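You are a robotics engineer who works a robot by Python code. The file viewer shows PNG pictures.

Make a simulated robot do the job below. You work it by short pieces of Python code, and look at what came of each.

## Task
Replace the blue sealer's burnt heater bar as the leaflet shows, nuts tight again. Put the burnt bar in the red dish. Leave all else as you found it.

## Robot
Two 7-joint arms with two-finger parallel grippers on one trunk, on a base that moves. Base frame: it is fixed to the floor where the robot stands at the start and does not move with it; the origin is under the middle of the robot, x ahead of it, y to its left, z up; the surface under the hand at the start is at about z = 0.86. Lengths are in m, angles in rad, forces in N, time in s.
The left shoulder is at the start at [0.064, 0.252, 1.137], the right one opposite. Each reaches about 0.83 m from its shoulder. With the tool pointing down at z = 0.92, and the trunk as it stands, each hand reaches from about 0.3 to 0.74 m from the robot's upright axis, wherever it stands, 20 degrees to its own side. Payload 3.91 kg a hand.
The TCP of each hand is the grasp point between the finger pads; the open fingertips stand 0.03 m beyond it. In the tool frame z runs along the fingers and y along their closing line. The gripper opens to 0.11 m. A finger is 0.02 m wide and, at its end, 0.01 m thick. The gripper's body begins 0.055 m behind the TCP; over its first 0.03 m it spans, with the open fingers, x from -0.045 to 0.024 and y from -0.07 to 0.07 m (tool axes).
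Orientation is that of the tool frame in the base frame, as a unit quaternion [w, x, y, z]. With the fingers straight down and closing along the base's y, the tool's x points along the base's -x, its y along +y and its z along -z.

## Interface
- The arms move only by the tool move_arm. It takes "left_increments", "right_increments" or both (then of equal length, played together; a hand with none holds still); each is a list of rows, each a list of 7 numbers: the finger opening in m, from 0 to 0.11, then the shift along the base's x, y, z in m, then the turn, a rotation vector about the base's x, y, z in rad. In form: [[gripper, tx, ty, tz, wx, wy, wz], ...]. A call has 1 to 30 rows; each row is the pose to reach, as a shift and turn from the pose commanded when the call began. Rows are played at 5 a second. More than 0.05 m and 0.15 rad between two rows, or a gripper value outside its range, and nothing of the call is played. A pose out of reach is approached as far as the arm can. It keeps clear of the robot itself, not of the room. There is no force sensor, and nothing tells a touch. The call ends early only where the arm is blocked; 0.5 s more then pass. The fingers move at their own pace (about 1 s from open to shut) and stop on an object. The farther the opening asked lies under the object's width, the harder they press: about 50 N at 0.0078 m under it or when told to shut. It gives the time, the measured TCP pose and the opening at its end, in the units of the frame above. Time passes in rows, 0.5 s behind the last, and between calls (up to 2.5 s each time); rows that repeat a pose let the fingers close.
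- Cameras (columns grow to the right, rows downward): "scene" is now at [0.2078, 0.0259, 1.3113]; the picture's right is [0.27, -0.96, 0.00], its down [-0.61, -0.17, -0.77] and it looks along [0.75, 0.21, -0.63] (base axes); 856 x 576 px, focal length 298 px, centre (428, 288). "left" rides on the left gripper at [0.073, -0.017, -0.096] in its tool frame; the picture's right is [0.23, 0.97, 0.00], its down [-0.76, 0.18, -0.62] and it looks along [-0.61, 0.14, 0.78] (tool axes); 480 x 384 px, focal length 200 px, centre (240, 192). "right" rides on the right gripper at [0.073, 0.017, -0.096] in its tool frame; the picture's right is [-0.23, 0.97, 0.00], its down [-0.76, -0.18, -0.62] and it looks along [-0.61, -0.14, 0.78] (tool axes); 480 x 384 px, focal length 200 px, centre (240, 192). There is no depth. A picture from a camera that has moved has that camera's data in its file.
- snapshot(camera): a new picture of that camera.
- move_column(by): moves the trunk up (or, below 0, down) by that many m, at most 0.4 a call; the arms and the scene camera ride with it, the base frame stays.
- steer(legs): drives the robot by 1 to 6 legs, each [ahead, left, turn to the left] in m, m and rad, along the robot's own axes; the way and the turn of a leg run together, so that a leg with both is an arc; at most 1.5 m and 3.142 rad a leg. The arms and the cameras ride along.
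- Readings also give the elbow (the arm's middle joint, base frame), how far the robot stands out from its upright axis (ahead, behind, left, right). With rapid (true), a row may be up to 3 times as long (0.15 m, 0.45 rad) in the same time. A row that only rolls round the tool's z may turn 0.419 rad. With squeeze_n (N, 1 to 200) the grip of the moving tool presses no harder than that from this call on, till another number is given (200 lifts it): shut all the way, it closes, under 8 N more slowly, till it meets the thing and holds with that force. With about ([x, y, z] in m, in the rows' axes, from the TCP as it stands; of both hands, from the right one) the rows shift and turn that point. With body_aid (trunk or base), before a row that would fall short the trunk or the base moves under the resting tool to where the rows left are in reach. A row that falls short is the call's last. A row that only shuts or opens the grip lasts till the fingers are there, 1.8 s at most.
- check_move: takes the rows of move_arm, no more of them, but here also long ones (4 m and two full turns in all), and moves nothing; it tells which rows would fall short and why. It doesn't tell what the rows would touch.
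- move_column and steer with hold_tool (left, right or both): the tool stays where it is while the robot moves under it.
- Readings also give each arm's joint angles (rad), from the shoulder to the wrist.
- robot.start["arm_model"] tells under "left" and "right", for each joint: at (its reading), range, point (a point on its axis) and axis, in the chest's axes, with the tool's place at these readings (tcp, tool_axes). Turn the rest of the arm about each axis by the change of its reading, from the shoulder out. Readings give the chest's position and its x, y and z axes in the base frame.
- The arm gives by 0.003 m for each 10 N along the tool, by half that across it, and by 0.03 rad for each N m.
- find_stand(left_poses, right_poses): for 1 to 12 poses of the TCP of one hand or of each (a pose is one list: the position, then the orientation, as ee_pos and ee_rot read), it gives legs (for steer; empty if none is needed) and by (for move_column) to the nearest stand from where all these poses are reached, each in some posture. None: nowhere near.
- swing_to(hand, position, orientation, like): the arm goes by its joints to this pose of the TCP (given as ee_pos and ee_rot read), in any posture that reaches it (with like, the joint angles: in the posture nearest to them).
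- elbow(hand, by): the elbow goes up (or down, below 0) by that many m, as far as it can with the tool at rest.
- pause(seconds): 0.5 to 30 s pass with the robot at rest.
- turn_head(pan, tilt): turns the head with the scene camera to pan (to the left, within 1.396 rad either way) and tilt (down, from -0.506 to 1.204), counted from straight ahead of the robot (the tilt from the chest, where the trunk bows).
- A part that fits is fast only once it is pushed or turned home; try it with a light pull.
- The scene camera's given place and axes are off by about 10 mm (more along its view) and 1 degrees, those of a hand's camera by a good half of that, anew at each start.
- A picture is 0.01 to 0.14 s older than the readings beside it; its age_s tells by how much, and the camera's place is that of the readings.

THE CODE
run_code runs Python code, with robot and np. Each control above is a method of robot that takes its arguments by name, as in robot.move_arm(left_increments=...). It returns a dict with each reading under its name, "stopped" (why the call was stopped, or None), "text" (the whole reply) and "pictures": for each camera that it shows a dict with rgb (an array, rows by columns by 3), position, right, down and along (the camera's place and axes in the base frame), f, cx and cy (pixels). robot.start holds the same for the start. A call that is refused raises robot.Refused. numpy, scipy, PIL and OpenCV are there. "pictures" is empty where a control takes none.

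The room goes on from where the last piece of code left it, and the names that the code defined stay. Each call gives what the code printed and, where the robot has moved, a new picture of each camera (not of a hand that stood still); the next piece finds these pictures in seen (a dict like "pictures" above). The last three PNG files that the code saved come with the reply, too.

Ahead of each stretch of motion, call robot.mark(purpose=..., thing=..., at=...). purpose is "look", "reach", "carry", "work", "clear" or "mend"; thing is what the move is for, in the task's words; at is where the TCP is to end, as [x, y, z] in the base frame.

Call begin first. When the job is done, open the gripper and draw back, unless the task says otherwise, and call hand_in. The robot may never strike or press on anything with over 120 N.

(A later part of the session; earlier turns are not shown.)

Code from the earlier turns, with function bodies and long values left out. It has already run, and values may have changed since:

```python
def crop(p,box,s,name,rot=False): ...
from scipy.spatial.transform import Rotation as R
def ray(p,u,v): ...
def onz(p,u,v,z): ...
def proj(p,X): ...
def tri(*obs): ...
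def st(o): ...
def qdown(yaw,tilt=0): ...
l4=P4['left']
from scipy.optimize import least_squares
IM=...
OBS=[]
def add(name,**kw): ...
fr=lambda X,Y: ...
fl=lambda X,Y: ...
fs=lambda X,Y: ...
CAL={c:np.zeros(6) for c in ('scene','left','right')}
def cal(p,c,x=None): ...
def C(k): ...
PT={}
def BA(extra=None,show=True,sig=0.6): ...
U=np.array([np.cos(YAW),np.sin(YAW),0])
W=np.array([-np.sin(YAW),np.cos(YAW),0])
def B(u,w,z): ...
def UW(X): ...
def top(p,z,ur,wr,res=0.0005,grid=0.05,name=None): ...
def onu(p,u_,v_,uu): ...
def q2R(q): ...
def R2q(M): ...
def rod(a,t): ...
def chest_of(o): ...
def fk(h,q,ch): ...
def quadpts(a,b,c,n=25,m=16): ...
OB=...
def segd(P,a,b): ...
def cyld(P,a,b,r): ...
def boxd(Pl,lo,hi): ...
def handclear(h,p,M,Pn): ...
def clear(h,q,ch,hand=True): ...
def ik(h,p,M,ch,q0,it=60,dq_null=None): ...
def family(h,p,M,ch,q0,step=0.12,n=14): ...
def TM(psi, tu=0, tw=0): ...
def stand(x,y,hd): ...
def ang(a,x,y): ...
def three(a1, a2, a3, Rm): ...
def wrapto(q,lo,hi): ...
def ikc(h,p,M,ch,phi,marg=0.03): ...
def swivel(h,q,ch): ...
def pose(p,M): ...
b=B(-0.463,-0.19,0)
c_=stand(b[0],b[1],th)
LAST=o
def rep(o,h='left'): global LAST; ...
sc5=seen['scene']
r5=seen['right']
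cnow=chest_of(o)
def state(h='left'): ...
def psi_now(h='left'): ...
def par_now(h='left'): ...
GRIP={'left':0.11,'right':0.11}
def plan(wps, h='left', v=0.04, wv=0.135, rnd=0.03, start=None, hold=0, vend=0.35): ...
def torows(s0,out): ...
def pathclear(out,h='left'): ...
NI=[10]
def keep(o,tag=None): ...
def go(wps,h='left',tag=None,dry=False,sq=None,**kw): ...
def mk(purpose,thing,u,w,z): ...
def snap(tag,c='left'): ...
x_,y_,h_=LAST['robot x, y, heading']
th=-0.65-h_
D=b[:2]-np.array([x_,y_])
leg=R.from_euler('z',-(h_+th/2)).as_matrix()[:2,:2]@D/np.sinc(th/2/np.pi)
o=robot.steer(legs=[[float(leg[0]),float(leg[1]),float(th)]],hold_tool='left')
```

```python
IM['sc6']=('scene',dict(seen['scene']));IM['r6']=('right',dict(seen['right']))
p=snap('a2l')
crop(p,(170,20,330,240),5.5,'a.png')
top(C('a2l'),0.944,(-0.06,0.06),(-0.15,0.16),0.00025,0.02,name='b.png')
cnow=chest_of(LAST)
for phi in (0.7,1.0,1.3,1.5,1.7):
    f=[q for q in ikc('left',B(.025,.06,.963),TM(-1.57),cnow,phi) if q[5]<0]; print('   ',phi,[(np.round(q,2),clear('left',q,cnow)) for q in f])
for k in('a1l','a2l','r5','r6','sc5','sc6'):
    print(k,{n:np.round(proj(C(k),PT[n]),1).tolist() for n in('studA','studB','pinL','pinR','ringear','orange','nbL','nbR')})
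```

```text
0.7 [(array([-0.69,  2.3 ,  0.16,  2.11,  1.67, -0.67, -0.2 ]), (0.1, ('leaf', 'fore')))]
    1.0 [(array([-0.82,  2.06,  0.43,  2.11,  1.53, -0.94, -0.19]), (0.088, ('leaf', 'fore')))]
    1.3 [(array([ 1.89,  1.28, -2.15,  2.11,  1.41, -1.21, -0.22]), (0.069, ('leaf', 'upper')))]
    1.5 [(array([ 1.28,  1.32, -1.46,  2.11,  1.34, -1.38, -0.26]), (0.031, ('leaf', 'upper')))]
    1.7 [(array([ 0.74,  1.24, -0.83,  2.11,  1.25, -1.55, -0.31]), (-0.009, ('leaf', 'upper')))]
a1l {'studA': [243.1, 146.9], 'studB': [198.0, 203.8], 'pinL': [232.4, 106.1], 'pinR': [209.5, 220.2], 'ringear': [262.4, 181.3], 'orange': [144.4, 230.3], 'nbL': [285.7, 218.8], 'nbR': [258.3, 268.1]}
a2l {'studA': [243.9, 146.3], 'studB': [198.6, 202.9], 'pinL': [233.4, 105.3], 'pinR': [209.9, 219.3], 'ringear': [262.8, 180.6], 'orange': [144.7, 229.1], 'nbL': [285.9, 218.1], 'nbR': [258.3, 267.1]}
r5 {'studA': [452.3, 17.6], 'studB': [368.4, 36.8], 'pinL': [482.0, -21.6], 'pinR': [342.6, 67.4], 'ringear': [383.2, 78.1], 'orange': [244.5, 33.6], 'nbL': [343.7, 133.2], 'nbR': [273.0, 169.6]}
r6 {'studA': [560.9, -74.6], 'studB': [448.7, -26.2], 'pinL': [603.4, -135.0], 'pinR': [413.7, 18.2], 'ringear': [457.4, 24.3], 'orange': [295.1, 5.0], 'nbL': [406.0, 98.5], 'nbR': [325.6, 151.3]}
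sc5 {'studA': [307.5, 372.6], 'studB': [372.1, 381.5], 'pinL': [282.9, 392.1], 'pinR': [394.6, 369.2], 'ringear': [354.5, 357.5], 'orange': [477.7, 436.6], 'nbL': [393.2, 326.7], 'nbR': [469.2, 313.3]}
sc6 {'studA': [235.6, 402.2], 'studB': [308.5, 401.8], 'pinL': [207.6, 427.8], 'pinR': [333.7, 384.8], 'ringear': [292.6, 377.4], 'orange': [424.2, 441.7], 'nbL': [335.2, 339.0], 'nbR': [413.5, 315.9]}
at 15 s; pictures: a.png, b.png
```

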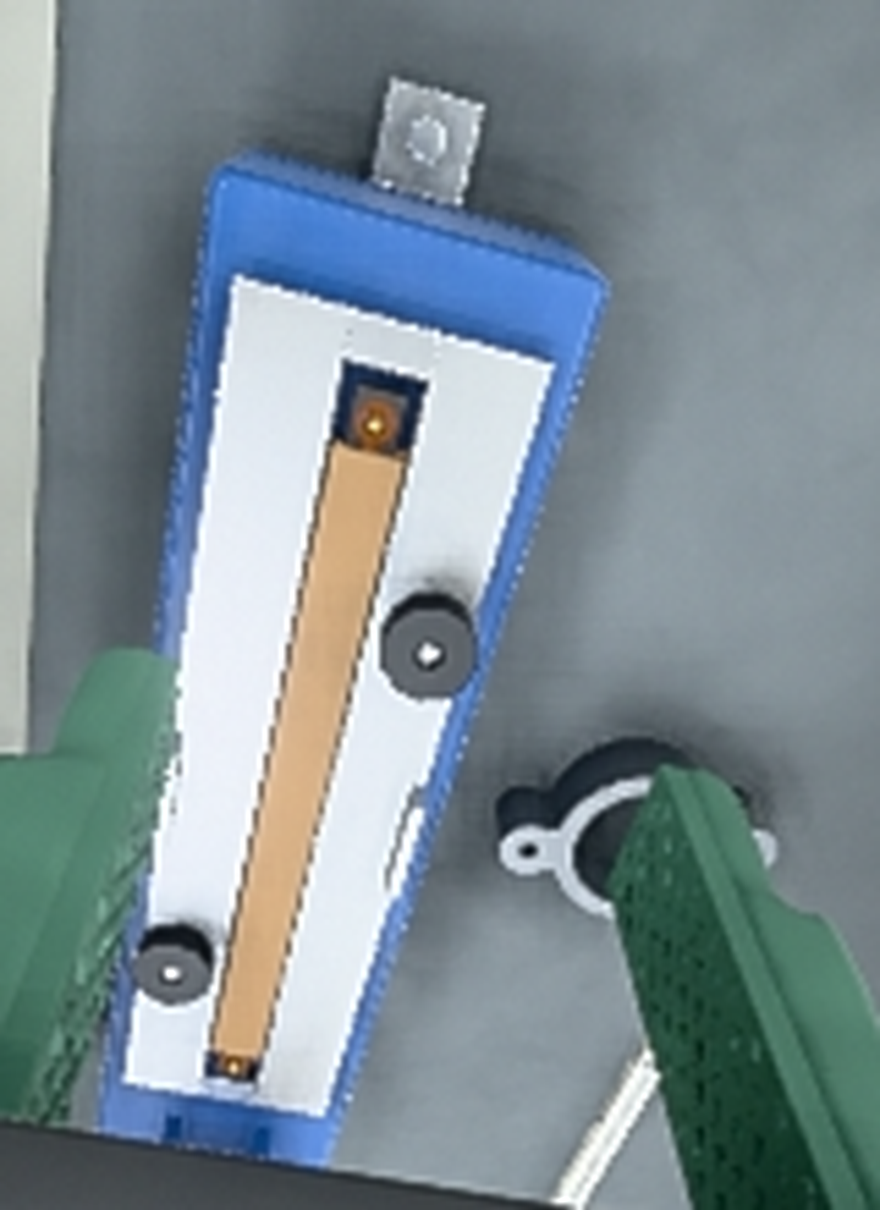

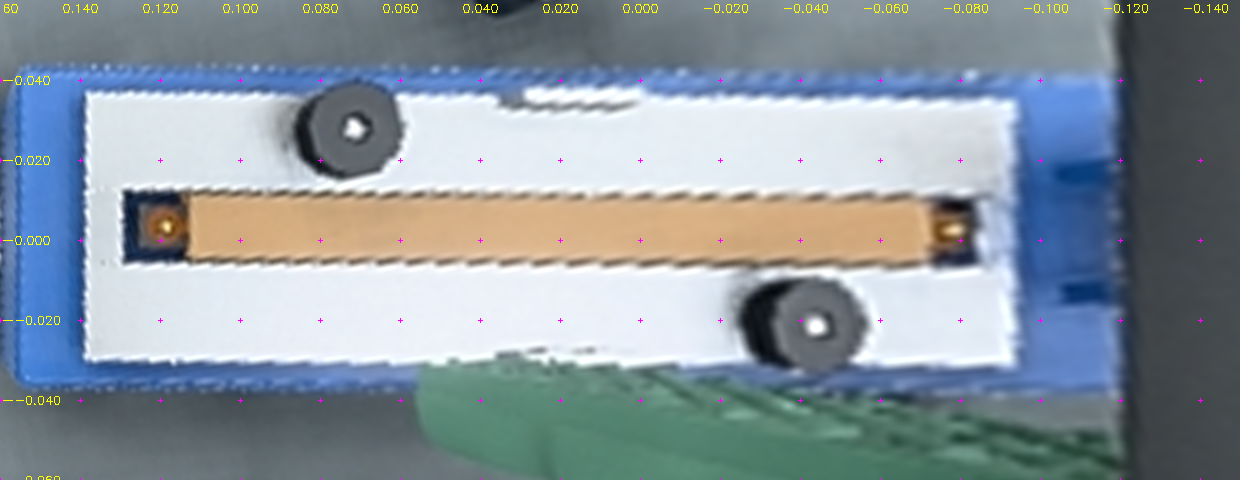

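```python
def blob(k,uv,r=3.0,mode='bright',it=4):
    im=IM[k][1]['rgb'].astype(float);g=im.mean(2) if mode!='yellow' else im[...,0]+im[...,1]
    if mode=='dark': g=-g
    u,v=uv
    for _ in range(it):
        x0,y0=int(u-r-2),int(v-r-2);sub=g[y0:y0+int(2*r+6),x0:x0+int(2*r+6)];yy,xx=np.mgrid[:sub.shape[0],:sub.shape[1]];xx=xx+x0+.5;yy=yy+y0+.5
        m=np.hypot(xx-u,yy-v)<r;lo=np.percentile(sub[m],35);w=np.clip(sub-lo-0.25*(sub[m].max()-lo),0,None)*m
        u,v=(w*xx).sum()/w.sum(),(w*yy).sum()/w.sum()
    return round(u,2),round(v,2)
f2=lambda X,Y:(170+X/5.5,20+Y/5.5)
add('studA',a2l=blob('a2l',f2(428,653),4));add('studB',a2l=blob('a2l',f2(172,973),3.5))
add('pinL',a2l=f2(374,425));add('pinR',a2l=f2(235,1067))
add('fFL',a2l=f2(554,363));add('fNL',a2l=f2(235,276));add('fNR',a2l=f2(123,1081));add('fFR',a2l=f2(327,1117));add('ringear',a2l=blob('a2l',f2(527,850),3,'dark'))
for k in('r5','sc5','sc6','r6'):
    for n,mode,r_ in(('studA','bright',2.5),('studB','bright',2.5),('orange','dark',4),('ringear','dark',2)):
        uv=proj(C(k),PT[n])
        if (k,n) in [('r5','studA'),('r5','studB'),('r5','orange'),('r5','ringear'),('sc5','studA'),('sc6','studA'),('sc5','orange'),('sc6','orange'),('r6','ringear')]:
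            bb=blob(k,uv,r_,mode);print(k,n,uv,bb);add(n,**{k:bb})
def ex(X,cs): return [(X['lfBL'][2]-X['lfBR'][2])/0.002,(X['fFL'][2]-X['fFR'][2])/0.0005,(X['fNL'][2]-X['fNR'][2])/0.0005,(X['fFL'][2]-X['fNL'][2])/0.0005,(X['studA'][2]-X['studB'][2])/0.0005,(X['pinL'][2]-X['pinR'][2])/0.0005]
BA(ex)
crop(IM['a2l'][1],(150,120,340,230),7,'a.png');crop(l4,(90,110,380,230),5,'b.png')
```

```text
r5 studA [452.2745  17.5881] (np.float64(452.49), np.float64(17.49))
r5 studB [368.4388  36.8178] (np.float64(369.64), np.float64(36.2))
r5 orange [244.4907  33.6262] (np.float64(244.51), np.float64(34.05))
r5 ringear [383.2346  78.0824] (np.float64(383.57), np.float64(77.62))
sc5 studA [307.5232 372.5841] (np.float64(308.0), np.float64(373.0))
sc5 orange [477.698  436.6493] (np.float64(478.17), np.float64(436.88))
sc6 studA [235.6357 402.1643] (np.float64(235.43), np.float64(403.57))
sc6 orange [424.201  441.7344] (np.float64(424.44), np.float64(443.07))
r6 ringear [457.4426  24.2574] (np.float64(459.03), np.float64(22.35))
{'scene': array([ 0.0048, -0.0047, -0.0058,  0.0142,  0.0064,  0.0073]), 'left': array([-0.0043,  0.0004,  0.006 ,  0.0088, -0.0019,  0.0004]), 'right': array([ 0.0041,  0.0001,  0.0028,  0.004 , -0.0048,  0.0139])}
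blueplug [0.8201 0.413  0.8656] [('r4', [0.9, 0.4]), ('l4', [-0.2, 0.2]), ('sc4', [-0.2, -0.3]), ('r2', [-0.3, -0.9]), ('l2', [-0.4, -1.8])]
dishFL [0.9332 0.5626 0.8909] [('l4', [0.0, -0.0]), ('sc4', [0.0, -0.0])]
dishFR [0.9813 0.3042 0.8812] [('l4', [0.0, -0.1]), ('sc4', [0.0, -0.1])]
dishNL [0.8645 0.5555 0.8831] [('l4', [-0.1, 0.1]), ('sc4', [-0.1, 0.1])]
dishNR [0.9104 0.2909 0.8714] [('l4', [-0.2, 0.5]), ('sc4', [-0.2, 0.6])]
fFL [0.6777 0.3115 0.9254] [('r4', [-0.2, 0.3]), ('l4', [0.2, 0.0]), ('sc4', [0.3, 0.8]), ('a2l', [0.1, -0.2])]
fFR [0.7122 0.059  0.9253] [('r4', [0.2, 0.3]), ('l4', [0.0, 0.2]), ('sc4', [-0.2, 0.3]), ('a2l', [-0.6, 0.5])]
fNL [0.6058 0.3013 0.9253] [('r4', [-0.1, 0.4]), ('l4', [-0.0, 0.0]), ('a2l', [-0.2, -0.2])]
fNR [0.6407 0.0495 0.9252] [('r4', [0.4, -0.4]), ('l4', [-0.1, -0.1]), ('a2l', [0.3, 0.7])]
footFR [0.5836 0.0334 0.872 ] [('r4', [-0.1, 0.1]), ('r2', [0.1, -0.1])]
green [ 0.7836 -0.1134  0.8688] [('r4', [0.1, 0.2]), ('sc4', [-0.0, 0.1]), ('r2', [-0.3, -0.8]), ('sc2', [-0.0, -0.6])]
levertop [ 0.7    -0.0375  1.2493] [('sc', [-1.0, 0.2]), ('sc2', [0.8, -1.5]), ('sc4', [0.2, 0.2])]
lfBL [0.3391 0.4229 0.8612] [('sc', [0.3, 0.1]), ('sc2', [-0.7, -0.3]), ('l', [-0.2, 0.3]), ('l2', [0.1, -2.1])]
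lfBR [0.3993 0.007  0.8614] [('sc', [-0.0, 0.1]), ('sc2', [0.1, -0.0]), ('l', [-0.3, 0.8]), ('l2', [0.6, -0.7])]
lfTR [0.5463 0.0283 1.1234] [('sc', [0.6, -0.2]), ('sc2', [0.7, -0.8]), ('l2', [0.5, -1.7]), ('r4', [-0.1, -0.3]), ('sc4', [-0.3, -0.5])]
nbL [0.8497 0.0784 0.8626] [('r4', [0.3, 0.5]), ('l4', [-0.2, 0.1]), ('sc4', [-0.0, 0.8])]
nbR [ 0.8715 -0.1286  0.8667] [('sc4', [-0.2, -0.0]), ('r2', [-0.3, -0.5]), ('sc2', [0.1, -0.4])]
orange [ 0.5482 -0.0737  0.8707] [('sc', [0.3, 0.5]), ('r', [-0.2, 0.9]), ('sc2', [-0.0, -0.0]), ('r2', [-1.0, -1.3]), ('r5', [0.0, -0.3]), ('sc5', [-0.7, -0.1]), ('sc6', [-0.6, -0.6])]
pinL [0.6444 0.2854 0.9287] [('r4', [-0.3, 0.5]), ('l4', [0.1, -0.4]), ('a2l', [-0.0, -0.2])]
pinR [0.6734 0.0751 0.9286] [('r4', [0.4, 0.3]), ('l4', [-0.0, -0.0]), ('a2l', [-0.4, 0.2])]
ringear [0.7458 0.1673 0.883 ] [('r4', [0.2, 0.2]), ('l4', [0.1, 0.1]), ('sc4', [-0.1, 0.5]), ('a2l', [-0.2, 0.2]), ('r5', [0.3, -0.1]), ('r6', [-0.1, 0.3])]
studA [0.6761 0.2432 0.9398] [('r4', [-0.2, 0.5]), ('l4', [0.1, 0.2]), ('sc4', [0.1, 0.7]), ('a2l', [0.3, 0.1]), ('r5', [0.1, -0.2]), ('sc5', [-0.2, 0.6]), ('sc6', [0.4, 0.1])]
studB [0.6425 0.1175 0.9397] [('r4', [0.3, 0.2]), ('l4', [-0.1, 0.0]), ('a2l', [0.1, 0.4]), ('r5', [-0.1, -0.5])]
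vpfoot [0.8078 0.5225 0.8599] [('l4', [0.1, 0.2]), ('sc4', [0.3, -1.1]), ('l2', [-0.0, -1.6]), ('r2', [0.1, -0.4])]
at 15 s; pictures: a.png, b.png
```

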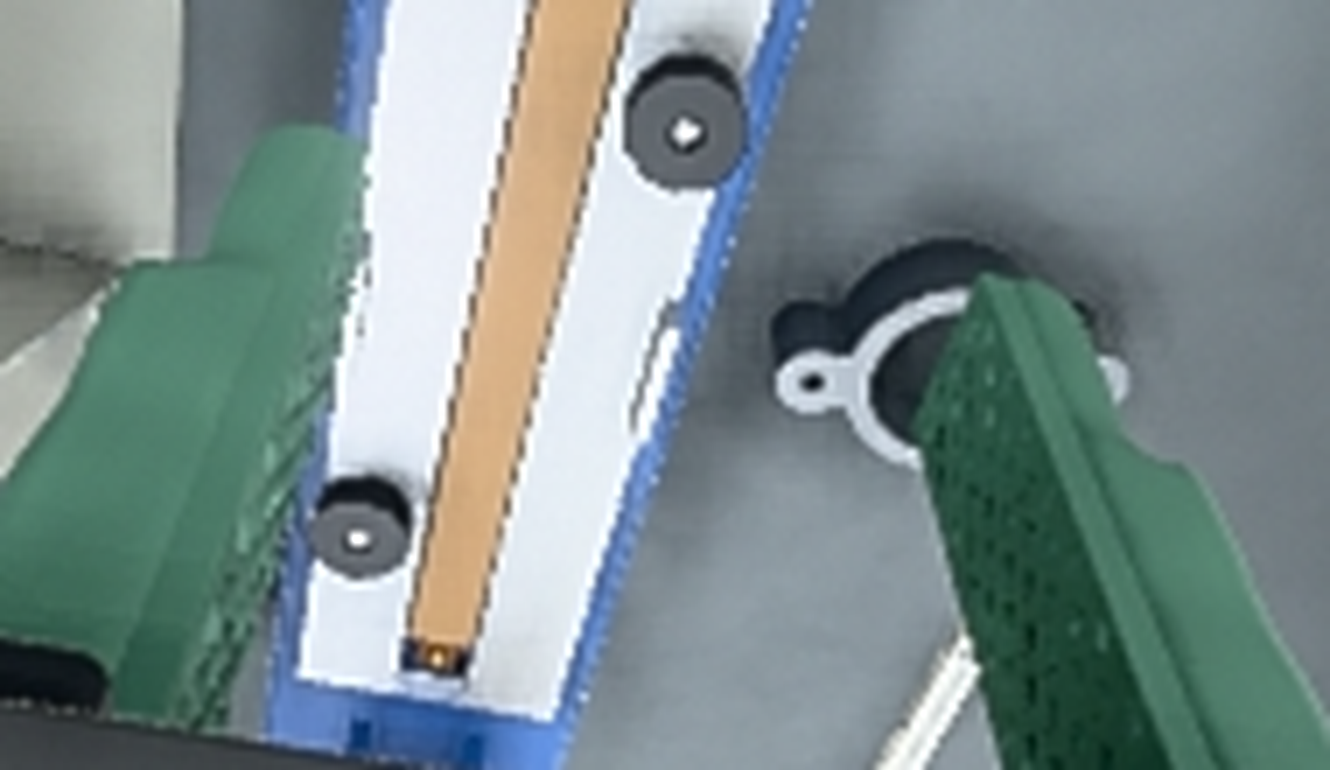

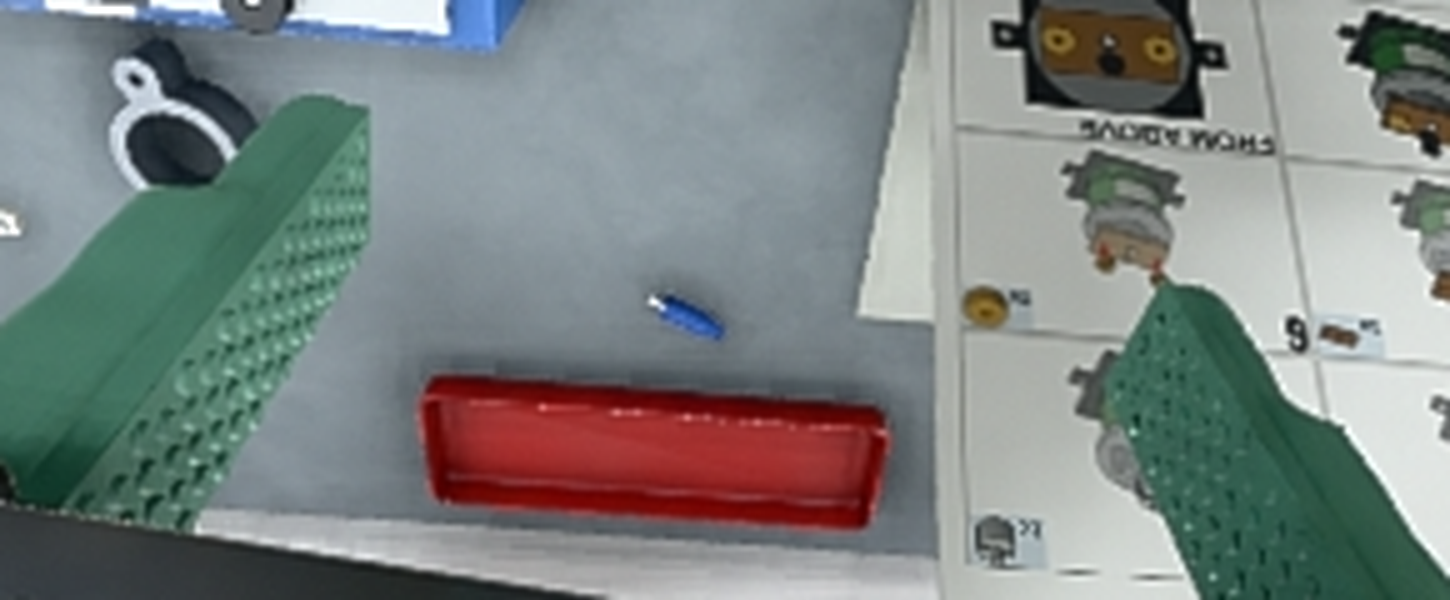

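```python
a_=np.arctan2(0.017,0.073);pt_=np.radians(38.5)
def mount(h):
    s=1 if h=='left' else -1;ca,sa=np.cos(a_),np.sin(a_)
    rt=np.array([s*sa,ca,0]);al=np.array([-ca*np.sin(pt_),s*sa*np.sin(pt_),np.cos(pt_)]);dn=np.cross(al,rt)
    return np.array([0.073,-s*0.017,-0.096]),np.array([rt,dn,al]).T
def toolof(p,h='left'):
    t,Mm=mount(h);Mc=np.array([p['right'],p['down'],p['along']]).T;Uu,_,Vt=np.linalg.svd(Mc);Mt=Uu@Vt@Mm.T
    return np.array(p['position'])-Mt@t,Mt
for k,e in (('l',[0.403,0.294,1.1175]),('l2',[0.4056,0.2937,1.2289]),('l4',[0.5937,0.4166,1.2306]),('a1l',B(0.0201,0.1008,1.1104)),('a2l',LAST['left_ee_pos'])):
    t,Mt=toolof(IM[k][1]);print(k,t,t-e,np.round(R2q(Mt),4))
for k,e in (('r',[0.4216,-0.0989,1.1667]),('r2',[0.4247,-0.0978,1.279]),('r4',[0.6121,0.0222,1.2823]),('r5',[0.6061,-0.1199,1.2819])):
    t,Mt=toolof(IM[k][1],'right');print(k,t,t-e,np.round(R2q(Mt),4))
print(fk('left',LAST['left_joint angles'],chest_of(LAST))[0],LAST['left_ee_pos'],LAST['left_ee_rot'])
for i in range(2):
    o=robot.snapshot(camera='left');print(o.get('left_ee_pos'),o['pictures']['left']['position'],o['pictures']['left']['along'],o.get('clock'))
def toolcam(h='left',x=None):
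    t,Mm=mount(h);return cal(dict(position=t,right=Mm[:,0],down=Mm[:,1],along=Mm[:,2],f=200.3,cx=240.,cy=192.),h,x)
FT=[((1,-.03),(201.7,139.4)),((1,.03),(290.4,159.1)),((-1,.03),(280.7,178.9)),((1,-.05515),(163.8,131.2)),((-1,-.05515),(163.8,158.2)),((1,.05515),(322.8,166.4)),((-1,.05515),(311.2,187))]
for x in (np.zeros(6),CAL['left']):
    print([np.round(proj(toolcam('left',x),[s*0.01,y,0.03])-uv,1).tolist() for (s,y),uv in FT])
```

```text
l [0.4048 0.2963 1.1163] [ 0.0018  0.0023 -0.0012] [ 0.0015 -0.002   1.     -0.001 ]
l2 [0.4073 0.2955 1.2297] [0.0017 0.0018 0.0008] [ 0.0011 -0.      1.      0.0006]
l4 [0.5959 0.417  1.2319] [0.0022 0.0004 0.0013] [ 0.0027 -0.0001  1.      0.0019]
a1l [0.6563 0.2798 1.1096] [-0.0002  0.0004 -0.0008] [-0.0016  0.6545  0.7561 -0.0006]
a2l [0.6553 0.2796 1.1098] [ 0.0004  0.0009 -0.0014] [ 0.0003  0.6533  0.7571 -0.0027]
r [ 0.4227 -0.098   1.1657] [ 0.0011  0.0009 -0.001 ] [-0.0001 -0.0003  1.      0.0005]
r2 [ 0.4251 -0.0978  1.2782] [ 0.0004 -0.     -0.0008] [-0.0007  0.0005  1.     -0.0003]
r4 [0.6118 0.0221 1.2821] [-0.0003 -0.0001 -0.0002] [0.0015 0.0008 1.     0.0007]
r5 [ 0.6074 -0.1198  1.2807] [ 0.0013  0.0001 -0.0012] [0.001  0.1014 0.9948 0.0017]
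[0.6551 0.2794 1.1098] [0.6549, 0.2787, 1.1112] [-0.001, 0.653, 0.757, -0.002]
None [0.6281 0.3498 1.2056] [ 0.2261 -0.5826 -0.7807] None
None [0.6281 0.3498 1.2056] [ 0.2261 -0.5826 -0.7807] None
[[-1.7, 4.0], [-6.4, 2.1], [-6.0, 4.3], [-2.2, 4.1], [-1.9, 3.2], [-6.5, 1.6], [-6.4, 2.0]]
[[3.5, 3.1], [2.0, 2.0], [1.5, 5.2], [1.5, 2.8], [1.4, 3.2], [3.1, 1.8], [2.1, 3.2]]
at 15 s; pictures: none, as the robot has not moved
```

```python
DP={}
def C(k):
    c,p=IM[k];return cal(p,c,CAL[c]+DP.get(k,0))
FG=np.array([0.01,0.03,0.0]);TOBS=[]
def BA(extra=None,show=(),sig=0.5):
    global FG
    names=sorted({o[0] for o in OBS}); cams=['scene','left','right'];ks=sorted({o[1] for o in OBS})
    X0=[PT[n] if n in PT else tri(*[(C(k),u,v) for m,k,u,v in OBS if m==n])[0] for n in names]
    x0=np.r_[np.concatenate([CAL[c] for c in cams]),FG,np.ravel([DP.get(k,np.zeros(6)) for k in ks]),np.ravel(X0)]
    ix={n:i for i,n in enumerate(names)};kx={k:i for i,k in enumerate(ks)};n0=21+6*len(ks)
    M0=[];P0=[]
    for k in ks:
        q=cal(IM[k][1],IM[k][0],np.zeros(6));M0.append(np.array([q['right'],q['down'],q['along']]).T);P0.append(q['position'])
    M0=np.array(M0);P0=np.array(P0);ci=np.array([cams.index(IM[k][0]) for k in ks]);F=np.array([[IM[k][1][a] for a in('f','cx','cy')] for k in ks])
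    oi=np.array([ix[o[0]] for o in OBS]);ok=np.array([kx[o[1]] for o in OBS]);uv=np.array([o[2:4] for o in OBS])
    def f(x):
        cs=x[:18].reshape(3,6);fg=x[18:21];dp=x[21:n0].reshape(-1,6);X=x[n0:].reshape(-1,3);tot=cs[ci]+dp
        Mk=M0@R.from_rotvec(tot[:,3:]).as_matrix();Pk=P0+np.einsum('kij,kj->ki',M0,tot[:,:3])
        d=np.einsum('oji,oj->oi',Mk[ok],X[oi]-Pk[ok]);res=[((d[:,:2]/d[:,2:]*F[ok,:1]+F[ok,1:]-uv)/sig).ravel()]
        res+=[cs[0]/np.r_[.007,.007,.012,[.012]*3],cs[1]/np.r_[.004,.004,.006,[.007]*3],cs[2]/np.r_[.004,.004,.006,[.007]*3],(dp/np.r_[[.0007]*3,[.002]*3]).ravel(),(fg-[0.01,0.03,0])/[.001,.002,.0007]]
        tc=toolcam('left',cs[1])
        res.append(((proj(tc,np.array([[s*fg[0],y+np.sign(y)*fg[2],fg[1]] for (s,y),_ in FT]))-np.array([u for _,u in FT]))/1.0).ravel())
        if extra: res.append(np.array(extra({n:X[ix[n]] for n in names},{c:cs[i] for i,c in enumerate(cams)})))
        return np.concatenate(res)
    s=least_squares(f,x0,loss='soft_l1',x_scale=0.002)
    for i,c in enumerate(cams): CAL[c]=s.x[6*i:6*i+6]
    FG=s.x[18:21]
    for k in ks: DP[k]=s.x[21:n0].reshape(-1,6)[kx[k]]
    for n in names: PT[n]=s.x[n0:].reshape(-1,3)[ix[n]]
    cov=np.linalg.inv(s.jac.T@s.jac);sd=np.sqrt(np.diag(cov))[n0:].reshape(-1,3)
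    print('left',CAL['left'],'FG',FG,'cost',round(s.cost,1))
    for n in (names if show=='all' else show): print(n,UW(PT[n]),'sd',sd[ix[n]],[(k,np.round(proj(C(k),PT[n])-[u,v],1).tolist()) for m,k,u,v in OBS if m==n] if show!='all' else '')
BA(ex,'all')
print([np.round(proj(toolcam('left'),[s*FG[0],y+np.sign(y)*FG[2],FG[1]])-uv,1).tolist() for (s,y),uv in FT])
im=top(C('a2l'),PT['studA'][2],(0.0,0.06),(0.03,0.09),0.0001,0.01,name='a.png')
```

```text
left [-0.0022  0.0023  0.0029  0.0067 -0.0061 -0.0014] FG [0.0097 0.0307 0.0009] cost 32.0
blueplug [0.2039 0.2096 0.8673] sd [0.0024 0.002  0.0042] 
dishFL [0.3388 0.3414 0.8925] sd [0.0081 0.0048 0.0086] 
dishFR [0.3473 0.0774 0.8841] sd [0.0057 0.0021 0.006 ] 
dishNL [0.2687 0.3442 0.8854] sd [0.0066 0.0044 0.0081] 
dishNR [0.2746 0.0748 0.8746] sd [0.0046 0.0019 0.0056] 
fFL [0.0466 0.1295 0.9299] sd [0.0011 0.0011 0.0029] 
fFR [ 0.0435 -0.1254  0.9298] sd [0.0014 0.0016 0.0029] 
fNL [-0.026   0.1299  0.9298] sd [0.001  0.001  0.0029] 
fNR [-0.0284 -0.1245  0.9297] sd [0.0013 0.0016 0.0029] 
footFR [-0.0857 -0.1316  0.8653] sd [0.0017 0.0016 0.0055] 
green [ 0.0917 -0.3085  0.8678] sd [0.0035 0.0022 0.005 ] 
levertop [ 0.0187 -0.2203  1.2515] sd [0.0038 0.0022 0.0032] 
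lfBL [-0.2731  0.2879  0.8666] sd [0.0014 0.002  0.0037] 
lfBR [-0.2752 -0.1307  0.867 ] sd [0.0014 0.0015 0.0033] 
lfTR [-0.1256 -0.1313  1.1261] sd [0.0014 0.0015 0.0027] 
nbL [ 0.1827 -0.1264  0.8675] sd [0.0025 0.002  0.004 ] 
nbR [ 0.1746 -0.3358  0.8677] sd [0.0066 0.0028 0.0068] 
orange [-0.1384 -0.2325  0.8738] sd [0.0016 0.0015 0.0035] 
pinL [0.0098 0.1086 0.9335] sd [0.001 0.001 0.003] 
pinR [ 0.0077 -0.1039  0.9334] sd [0.0012 0.0017 0.003 ] 
ringear [ 0.0929 -0.0232  0.8873] sd [0.0013 0.0013 0.0031] 
studA [0.0347 0.0624 0.9445] sd [0.001  0.0011 0.0027] 
studB [-0.0168 -0.0571  0.9444] sd [0.001  0.0013 0.0027] 
vpfoot [0.2071 0.3201 0.8608] sd [0.0033 0.0028 0.0052] 
[[0.8, 0.6], [-0.2, -0.3], [-0.1, 2.0], [-0.2, 0.4], [-0.0, -0.4], [0.1, -0.6], [-0.1, -0.1]]
at 15 s; pictures: a.png
```

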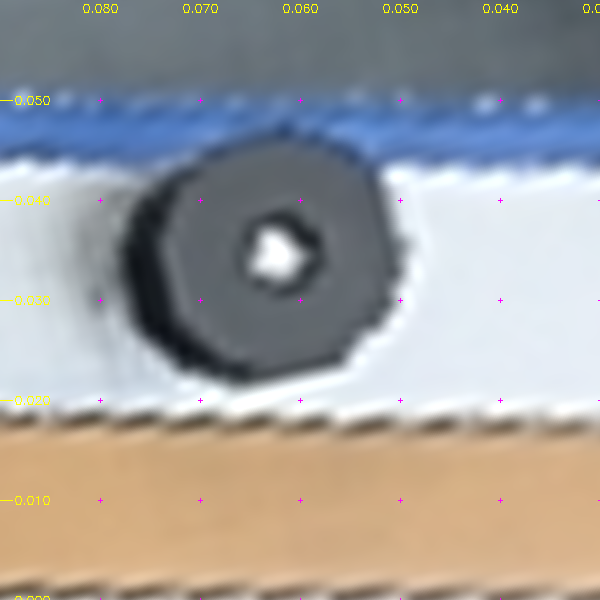

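```python
OB['leaf']=quadpts((-0.121,-0.133,1.127),(-0.121,0.29,1.127),(-0.27,-0.133,0.864),43,16)
OB['lever']=OB['lever']+0.008*U+0.002*W
OB['wall']=OB['wall']+0.01*U
CMD={}
def go(wps,h='left',tag=None,dry=False,sq=None,minc=0.008,**kw):
    global CMD
    if h not in CMD: CMD[h]=par_now(h)
    s0,out=plan(wps,h,start=CMD[h],**kw);rows=torows(s0,out);pc=pathclear(out,h)
    if dry:
        print(len(rows),'rows',pc,robot.check_move(**{h+'_increments':rows[:30]})['text']);return
    assert pc[0]>minc,pc
    return play(s0,out,h,tag,sq)
def play(s0,out,h='left',tag=None,sq=None):
    rows=torows(s0,out);assert len(rows)<=30,len(rows)
    a={h+'_increments':rows}
    if sq is not None: a['squeeze_n']=sq
    o=robot.move_arm(**a);GRIP[h]=rows[-1][0];rep(o,h);CMD[h]=np.array(out[-1],float)
    extra=[t for t in o['text'].split('\n') if not t.startswith(('clock','left_','right_','trunk travel','robot x','stands','chest','head'))]
    e=par_now(h)-CMD[h];e[3]=(e[3]+np.pi)%(2*np.pi)-np.pi
    print('  ',len(rows),'rows; meas-cmd',e[:6],extra)
    if tag:
        p=snap(tag,h);t,Mt=toolof(p,h);print('   cam-cmd',UW(t)-CMD[h][:3],R.from_matrix(Mt@TM(*CMD[h][3:6]).T).as_rotvec())
    return o
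mk('reach','far nut of the sealer',0.0347,0.0624,0.965)
o=robot.elbow(hand='left',by=0.11);rep(o);print(o['left_elbow'])
go([[0.0347,0.0624,1.01,-4.1,0,0,0.042]],dry=True)
```

```text
t=16.0 stop=None uwz=[0.0189 0.1006 1.1113] psi=-1.5688 lean(u,w)=(-0.0043,-0.0011) open=0.06 q=[-0.054, 2.143, -0.009, 2.194, 1.951, -1.093, -0.487] swivel=0.98 clear=(0.08, ('leaf', 'body'))
[0.4684, 0.4877, 1.4311]
21 rows (0.063, 'leaf', 'body', array([ 0.023,  0.092,  1.088, -2.152])) every row is in reach
at 16 s; pictures: scene
```

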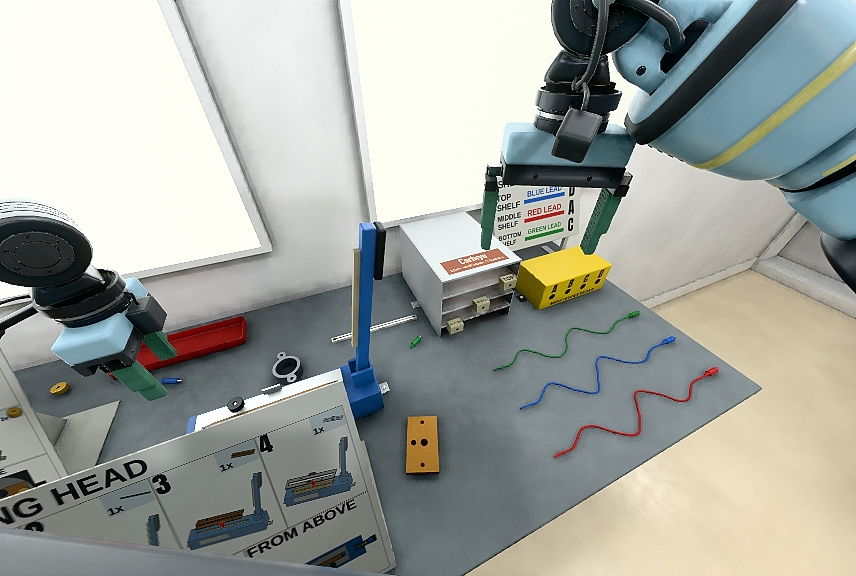

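```python
CMD={}
CMD['left']=np.array([0.019,0.1006,1.1105,-1.5688,-0.002,0.0,0.06])
o=go([[0.0347,0.0624,0.995,-4.1,0,0,0.042]],tag='a3l',wv=0.145)
crop(IM['a3l'][1],(100,0,400,250),4.5,'a.png')
print({n:np.round(proj(C('a3l'),PT[n]),1).tolist() for n in('studA','studB','pinL','pinR','fFL','fNL')})
```

```text
t=20.3 stop=None uwz=[0.0337 0.0632 0.9956] psi=2.1818 lean(u,w)=(0.0024,-0.0038) open=0.0431 q=[-0.684, 2.096, 0.34, 2.101, 1.648, -0.942, -2.796] swivel=0.97 clear=(0.078, ('leaf', 'body'))
   19 rows; meas-cmd [-0.001   0.0008  0.0006 -0.0014  0.0024 -0.0038] ["left joints allow a turn about the tool's z of: [0.175, -5.934]"]
   cam-cmd [-0.0009  0.0007  0.0004] [ 0.0005 -0.0011 -0.0032]
{'studA': [244.0, 147.9], 'studB': [432.2, 89.4], 'pinL': [225.4, 189.1], 'pinR': [504.1, -14.7], 'fFL': [183.2, 175.8], 'fNL': [234.6, 216.1]}
at 20 s; pictures: scene, left, a.png
```

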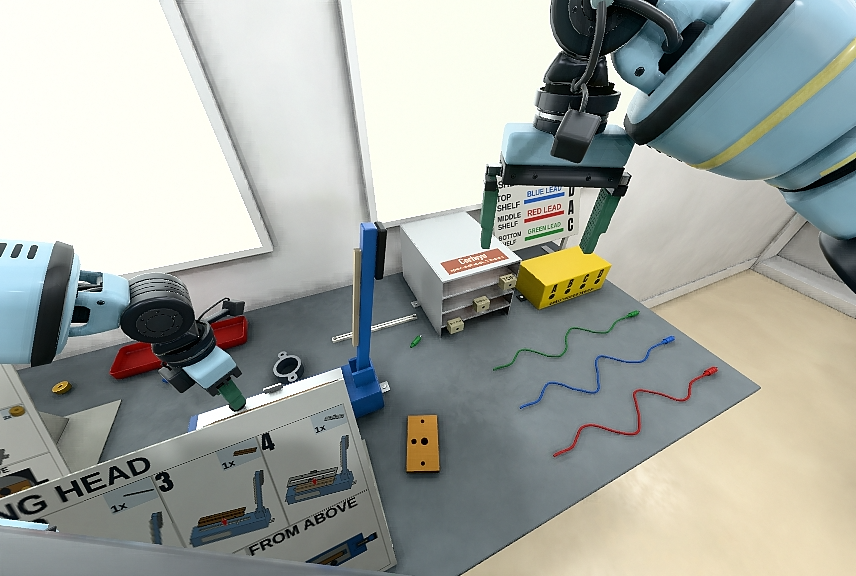

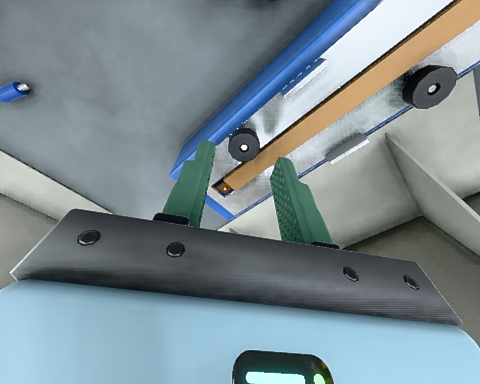

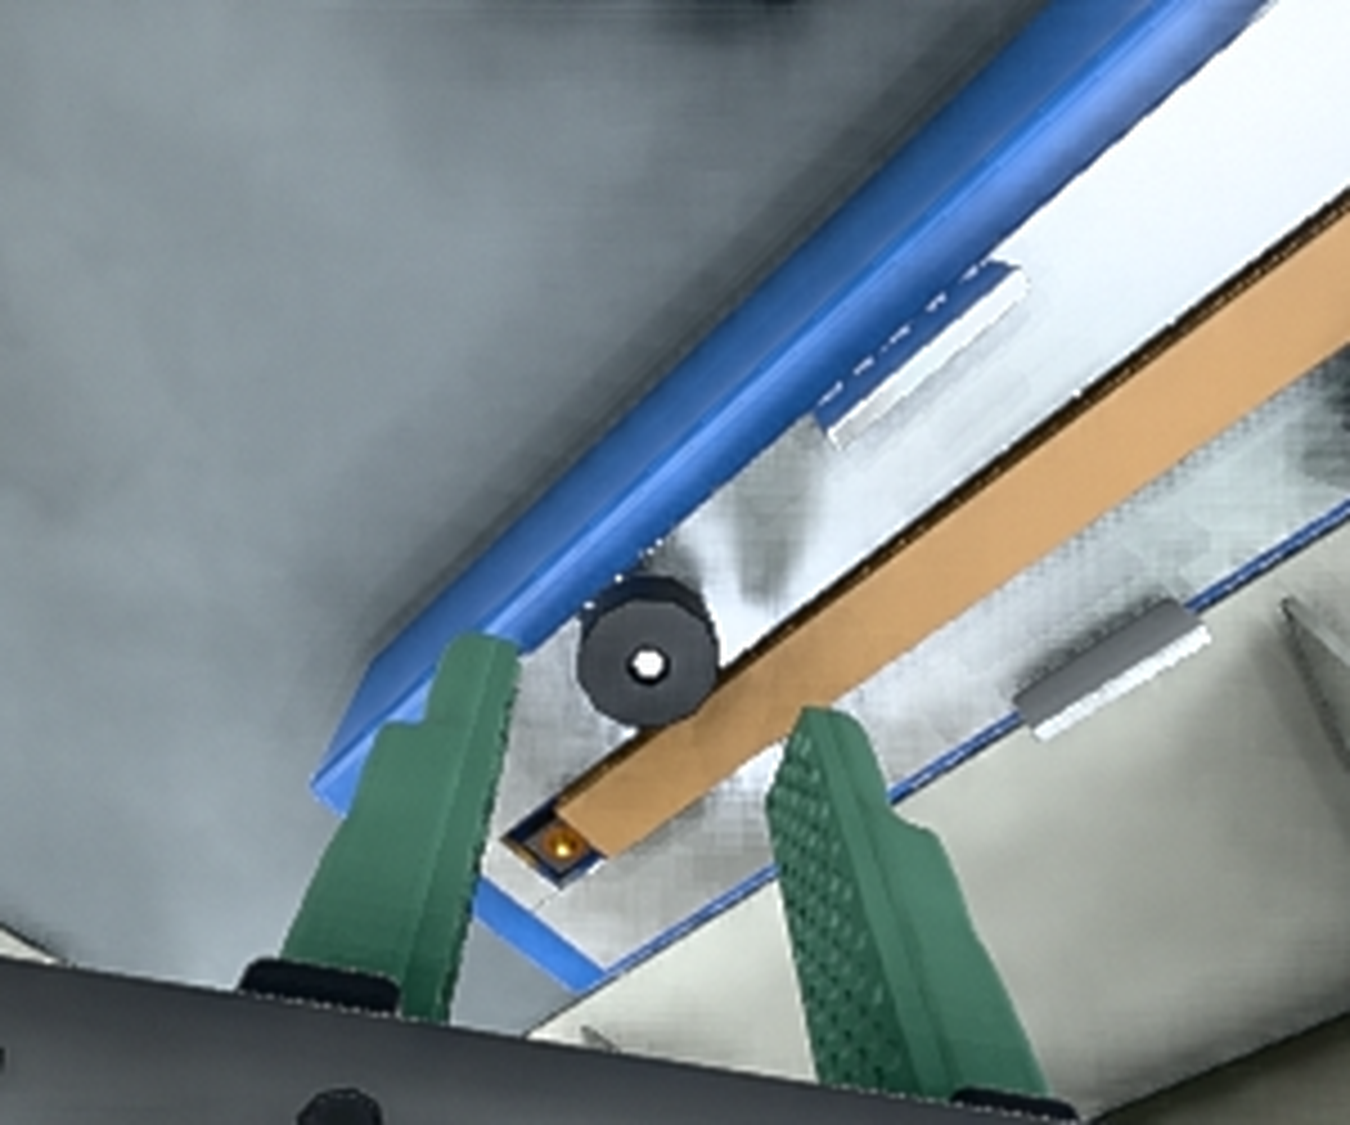

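```python
f3=lambda X,Y:(100+X/4.5,Y/4.5)
add('studA',a3l=blob('a3l',(244,147.3),5.5));add('studB',a3l=blob('a3l',(432,89),6));add('pinL',a3l=f3(565,846));add('fNL',a3l=f3(603,973))
add('blueplug',a3l=(22,87))
OBS.pop()
BA(ex,['studA','studB','pinL','pinR','fNL','fFL'])
top(C('a3l'),PT['studA'][2],(-0.05,0.06),(-0.08,0.14),0.00016,0.01,name='a.png')
crop(IM['a3l'][1],(390,50,470,125),10,'b.png')
```

```text
left [-0.0022  0.0023  0.0032  0.0073 -0.0059 -0.0011] FG [0.0097 0.0307 0.0008] cost 32.9
studA [0.0347 0.0623 0.9441] sd [0.0007 0.0007 0.0023] [('r4', [-0.1, 0.1]), ('l4', [-0.1, 0.1]), ('sc4', [0.0, 0.3]), ('a2l', [0.1, 0.1]), ('r5', [0.1, 0.0]), ('sc5', [0.0, 0.2]), ('sc6', [0.1, 0.2]), ('a3l', [-0.1, -0.0])]
studB [-0.0167 -0.0572  0.944 ] sd [0.0008 0.0009 0.0022] [('r4', [0.2, 0.0]), ('l4', [-0.1, 0.0]), ('a2l', [0.1, 0.2]), ('r5', [-0.0, -0.1]), ('a3l', [0.0, 0.0])]
pinL [0.01   0.1083 0.9324] sd [0.0007 0.0007 0.0024] [('r4', [-0.5, 0.3]), ('l4', [-0.0, -0.3]), ('a2l', [0.1, -0.1]), ('a3l', [-0.1, 0.2])]
pinR [ 0.0079 -0.1043  0.9324] sd [0.001  0.0012 0.0024] [('r4', [0.1, 0.3]), ('l4', [0.1, -0.0]), ('a2l', [-0.3, 0.0])]
fNL [-0.0258  0.1301  0.9297] sd [0.0007 0.0007 0.0024] [('r4', [0.1, 0.0]), ('l4', [-0.1, 0.3]), ('a2l', [-0.1, -0.3]), ('a3l', [0.3, -0.2])]
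fFL [0.0467 0.1295 0.9297] sd [0.0008 0.0007 0.0024] [('r4', [-0.2, -0.1]), ('l4', [0.0, 0.2]), ('sc4', [0.2, 0.4]), ('a2l', [0.1, -0.2])]
at 20 s; pictures: a.png, b.png
```

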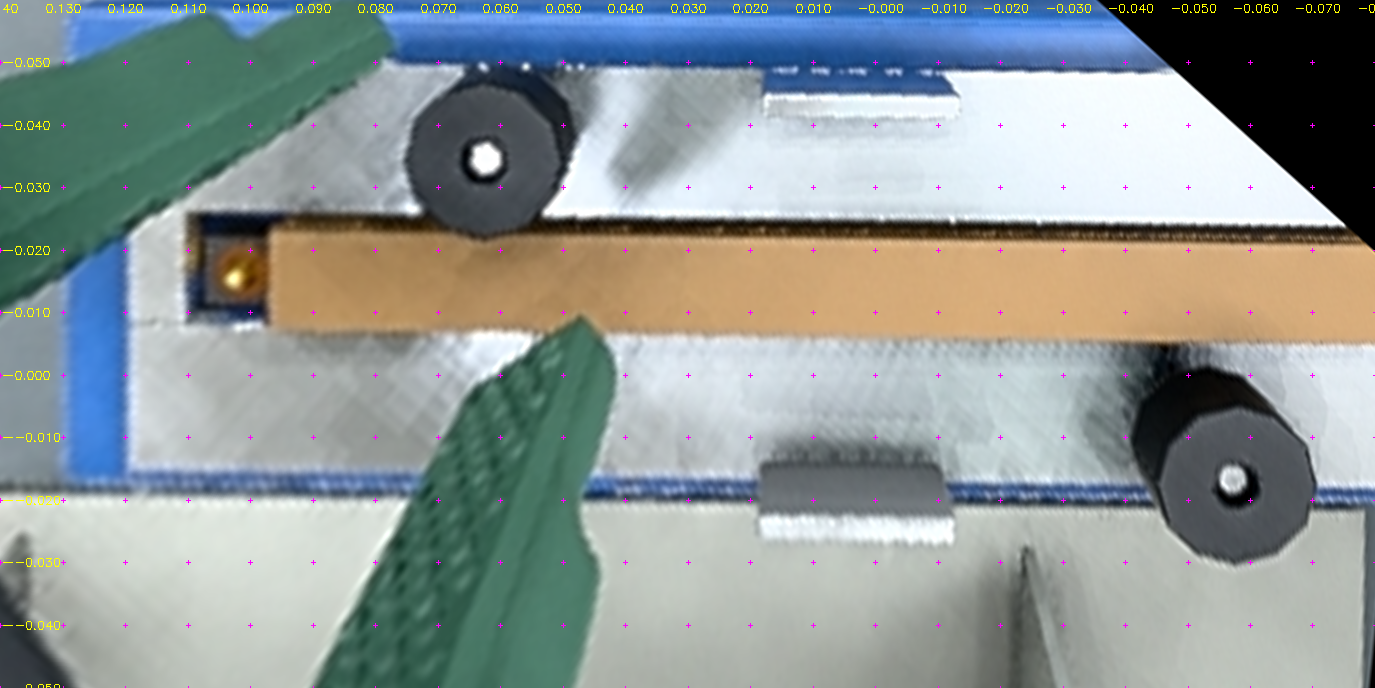

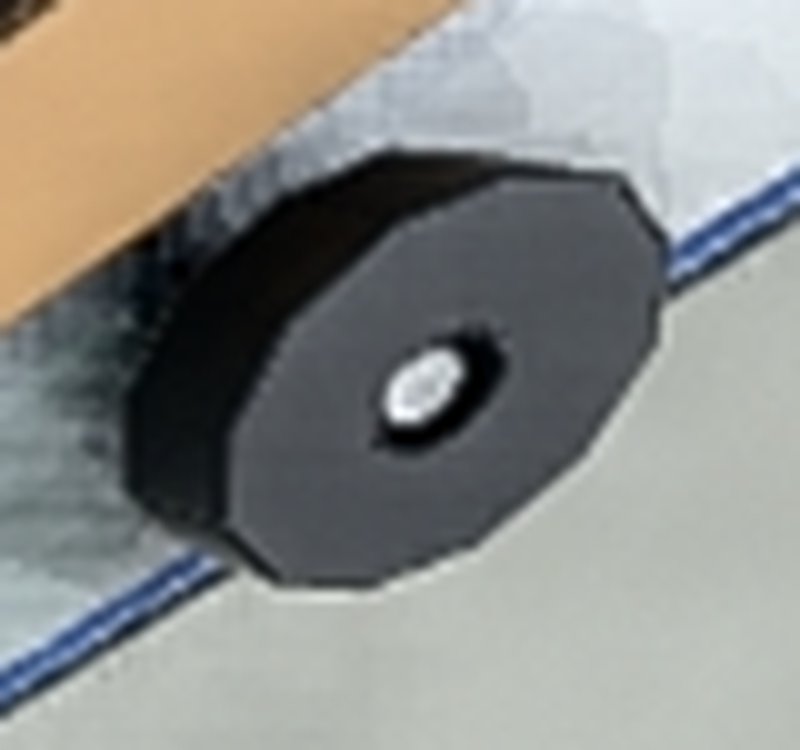

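```python
def tooltrue(k):
    c,p=IM[k];return toolof(cal(p,c,DP.get(k,np.zeros(6))),c)
t,Mt=tooltrue('a3l');off=UW(t)-CMD['left'][:3];print('true-cmd',off)
A=UW(PT['studA']);tg=A-off;tg[2]=0.9652-off[2]
o=go([[tg[0],tg[1],tg[2]]],v=0.015)
def grip(g,h='left',tag=None,sq=None,n=1):
    x=CMD[h].copy();x[6]=g;return play(CMD[h],[x]*n,h,tag,sq)
p=snap('a4l');crop(p,(170,100,330,230),7,'a.png')
mk('work','far nut of the sealer',*tg)
o=grip(0.015,tag='a5l');crop(IM['a5l'][1],(170,100,330,230),7,'b.png')
```

```text
true-cmd [-0.001   0.0007  0.0004]
t=21.5 stop=None uwz=[0.0351 0.062  0.9658] psi=2.1818 lean(u,w)=(-0.0004,-0.0045) open=0.0431 q=[-0.787, 2.126, 0.349, 2.066, 1.602, -0.867, -2.77] swivel=0.92 clear=(0.092, ('leaf', 'fore'))
   4 rows; meas-cmd [-0.0006  0.0005  0.001  -0.0014 -0.0004 -0.0045] ["left joints allow a turn about the tool's z of: [0.175, -5.934]"]
t=22.3 stop=None uwz=[0.0348 0.0616 0.966 ] psi=2.1799 lean(u,w)=(0.0032,0.0051) open=0.0238 q=[-0.789, 2.135, 0.349, 2.068, 1.597, -0.869, -2.759] swivel=0.91 clear=(0.092, ('leaf', 'fore'))
   1 rows; meas-cmd [-0.0009  0.      0.0012 -0.0033  0.0032  0.0051] ["left joints allow a turn about the tool's z of: [0.175, -5.934]"]
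   cam-cmd [-0.0009  0.0001  0.0016] [ 0.0064 -0.0006 -0.0004]
at 22 s; pictures: scene, left, a.png, b.png
```

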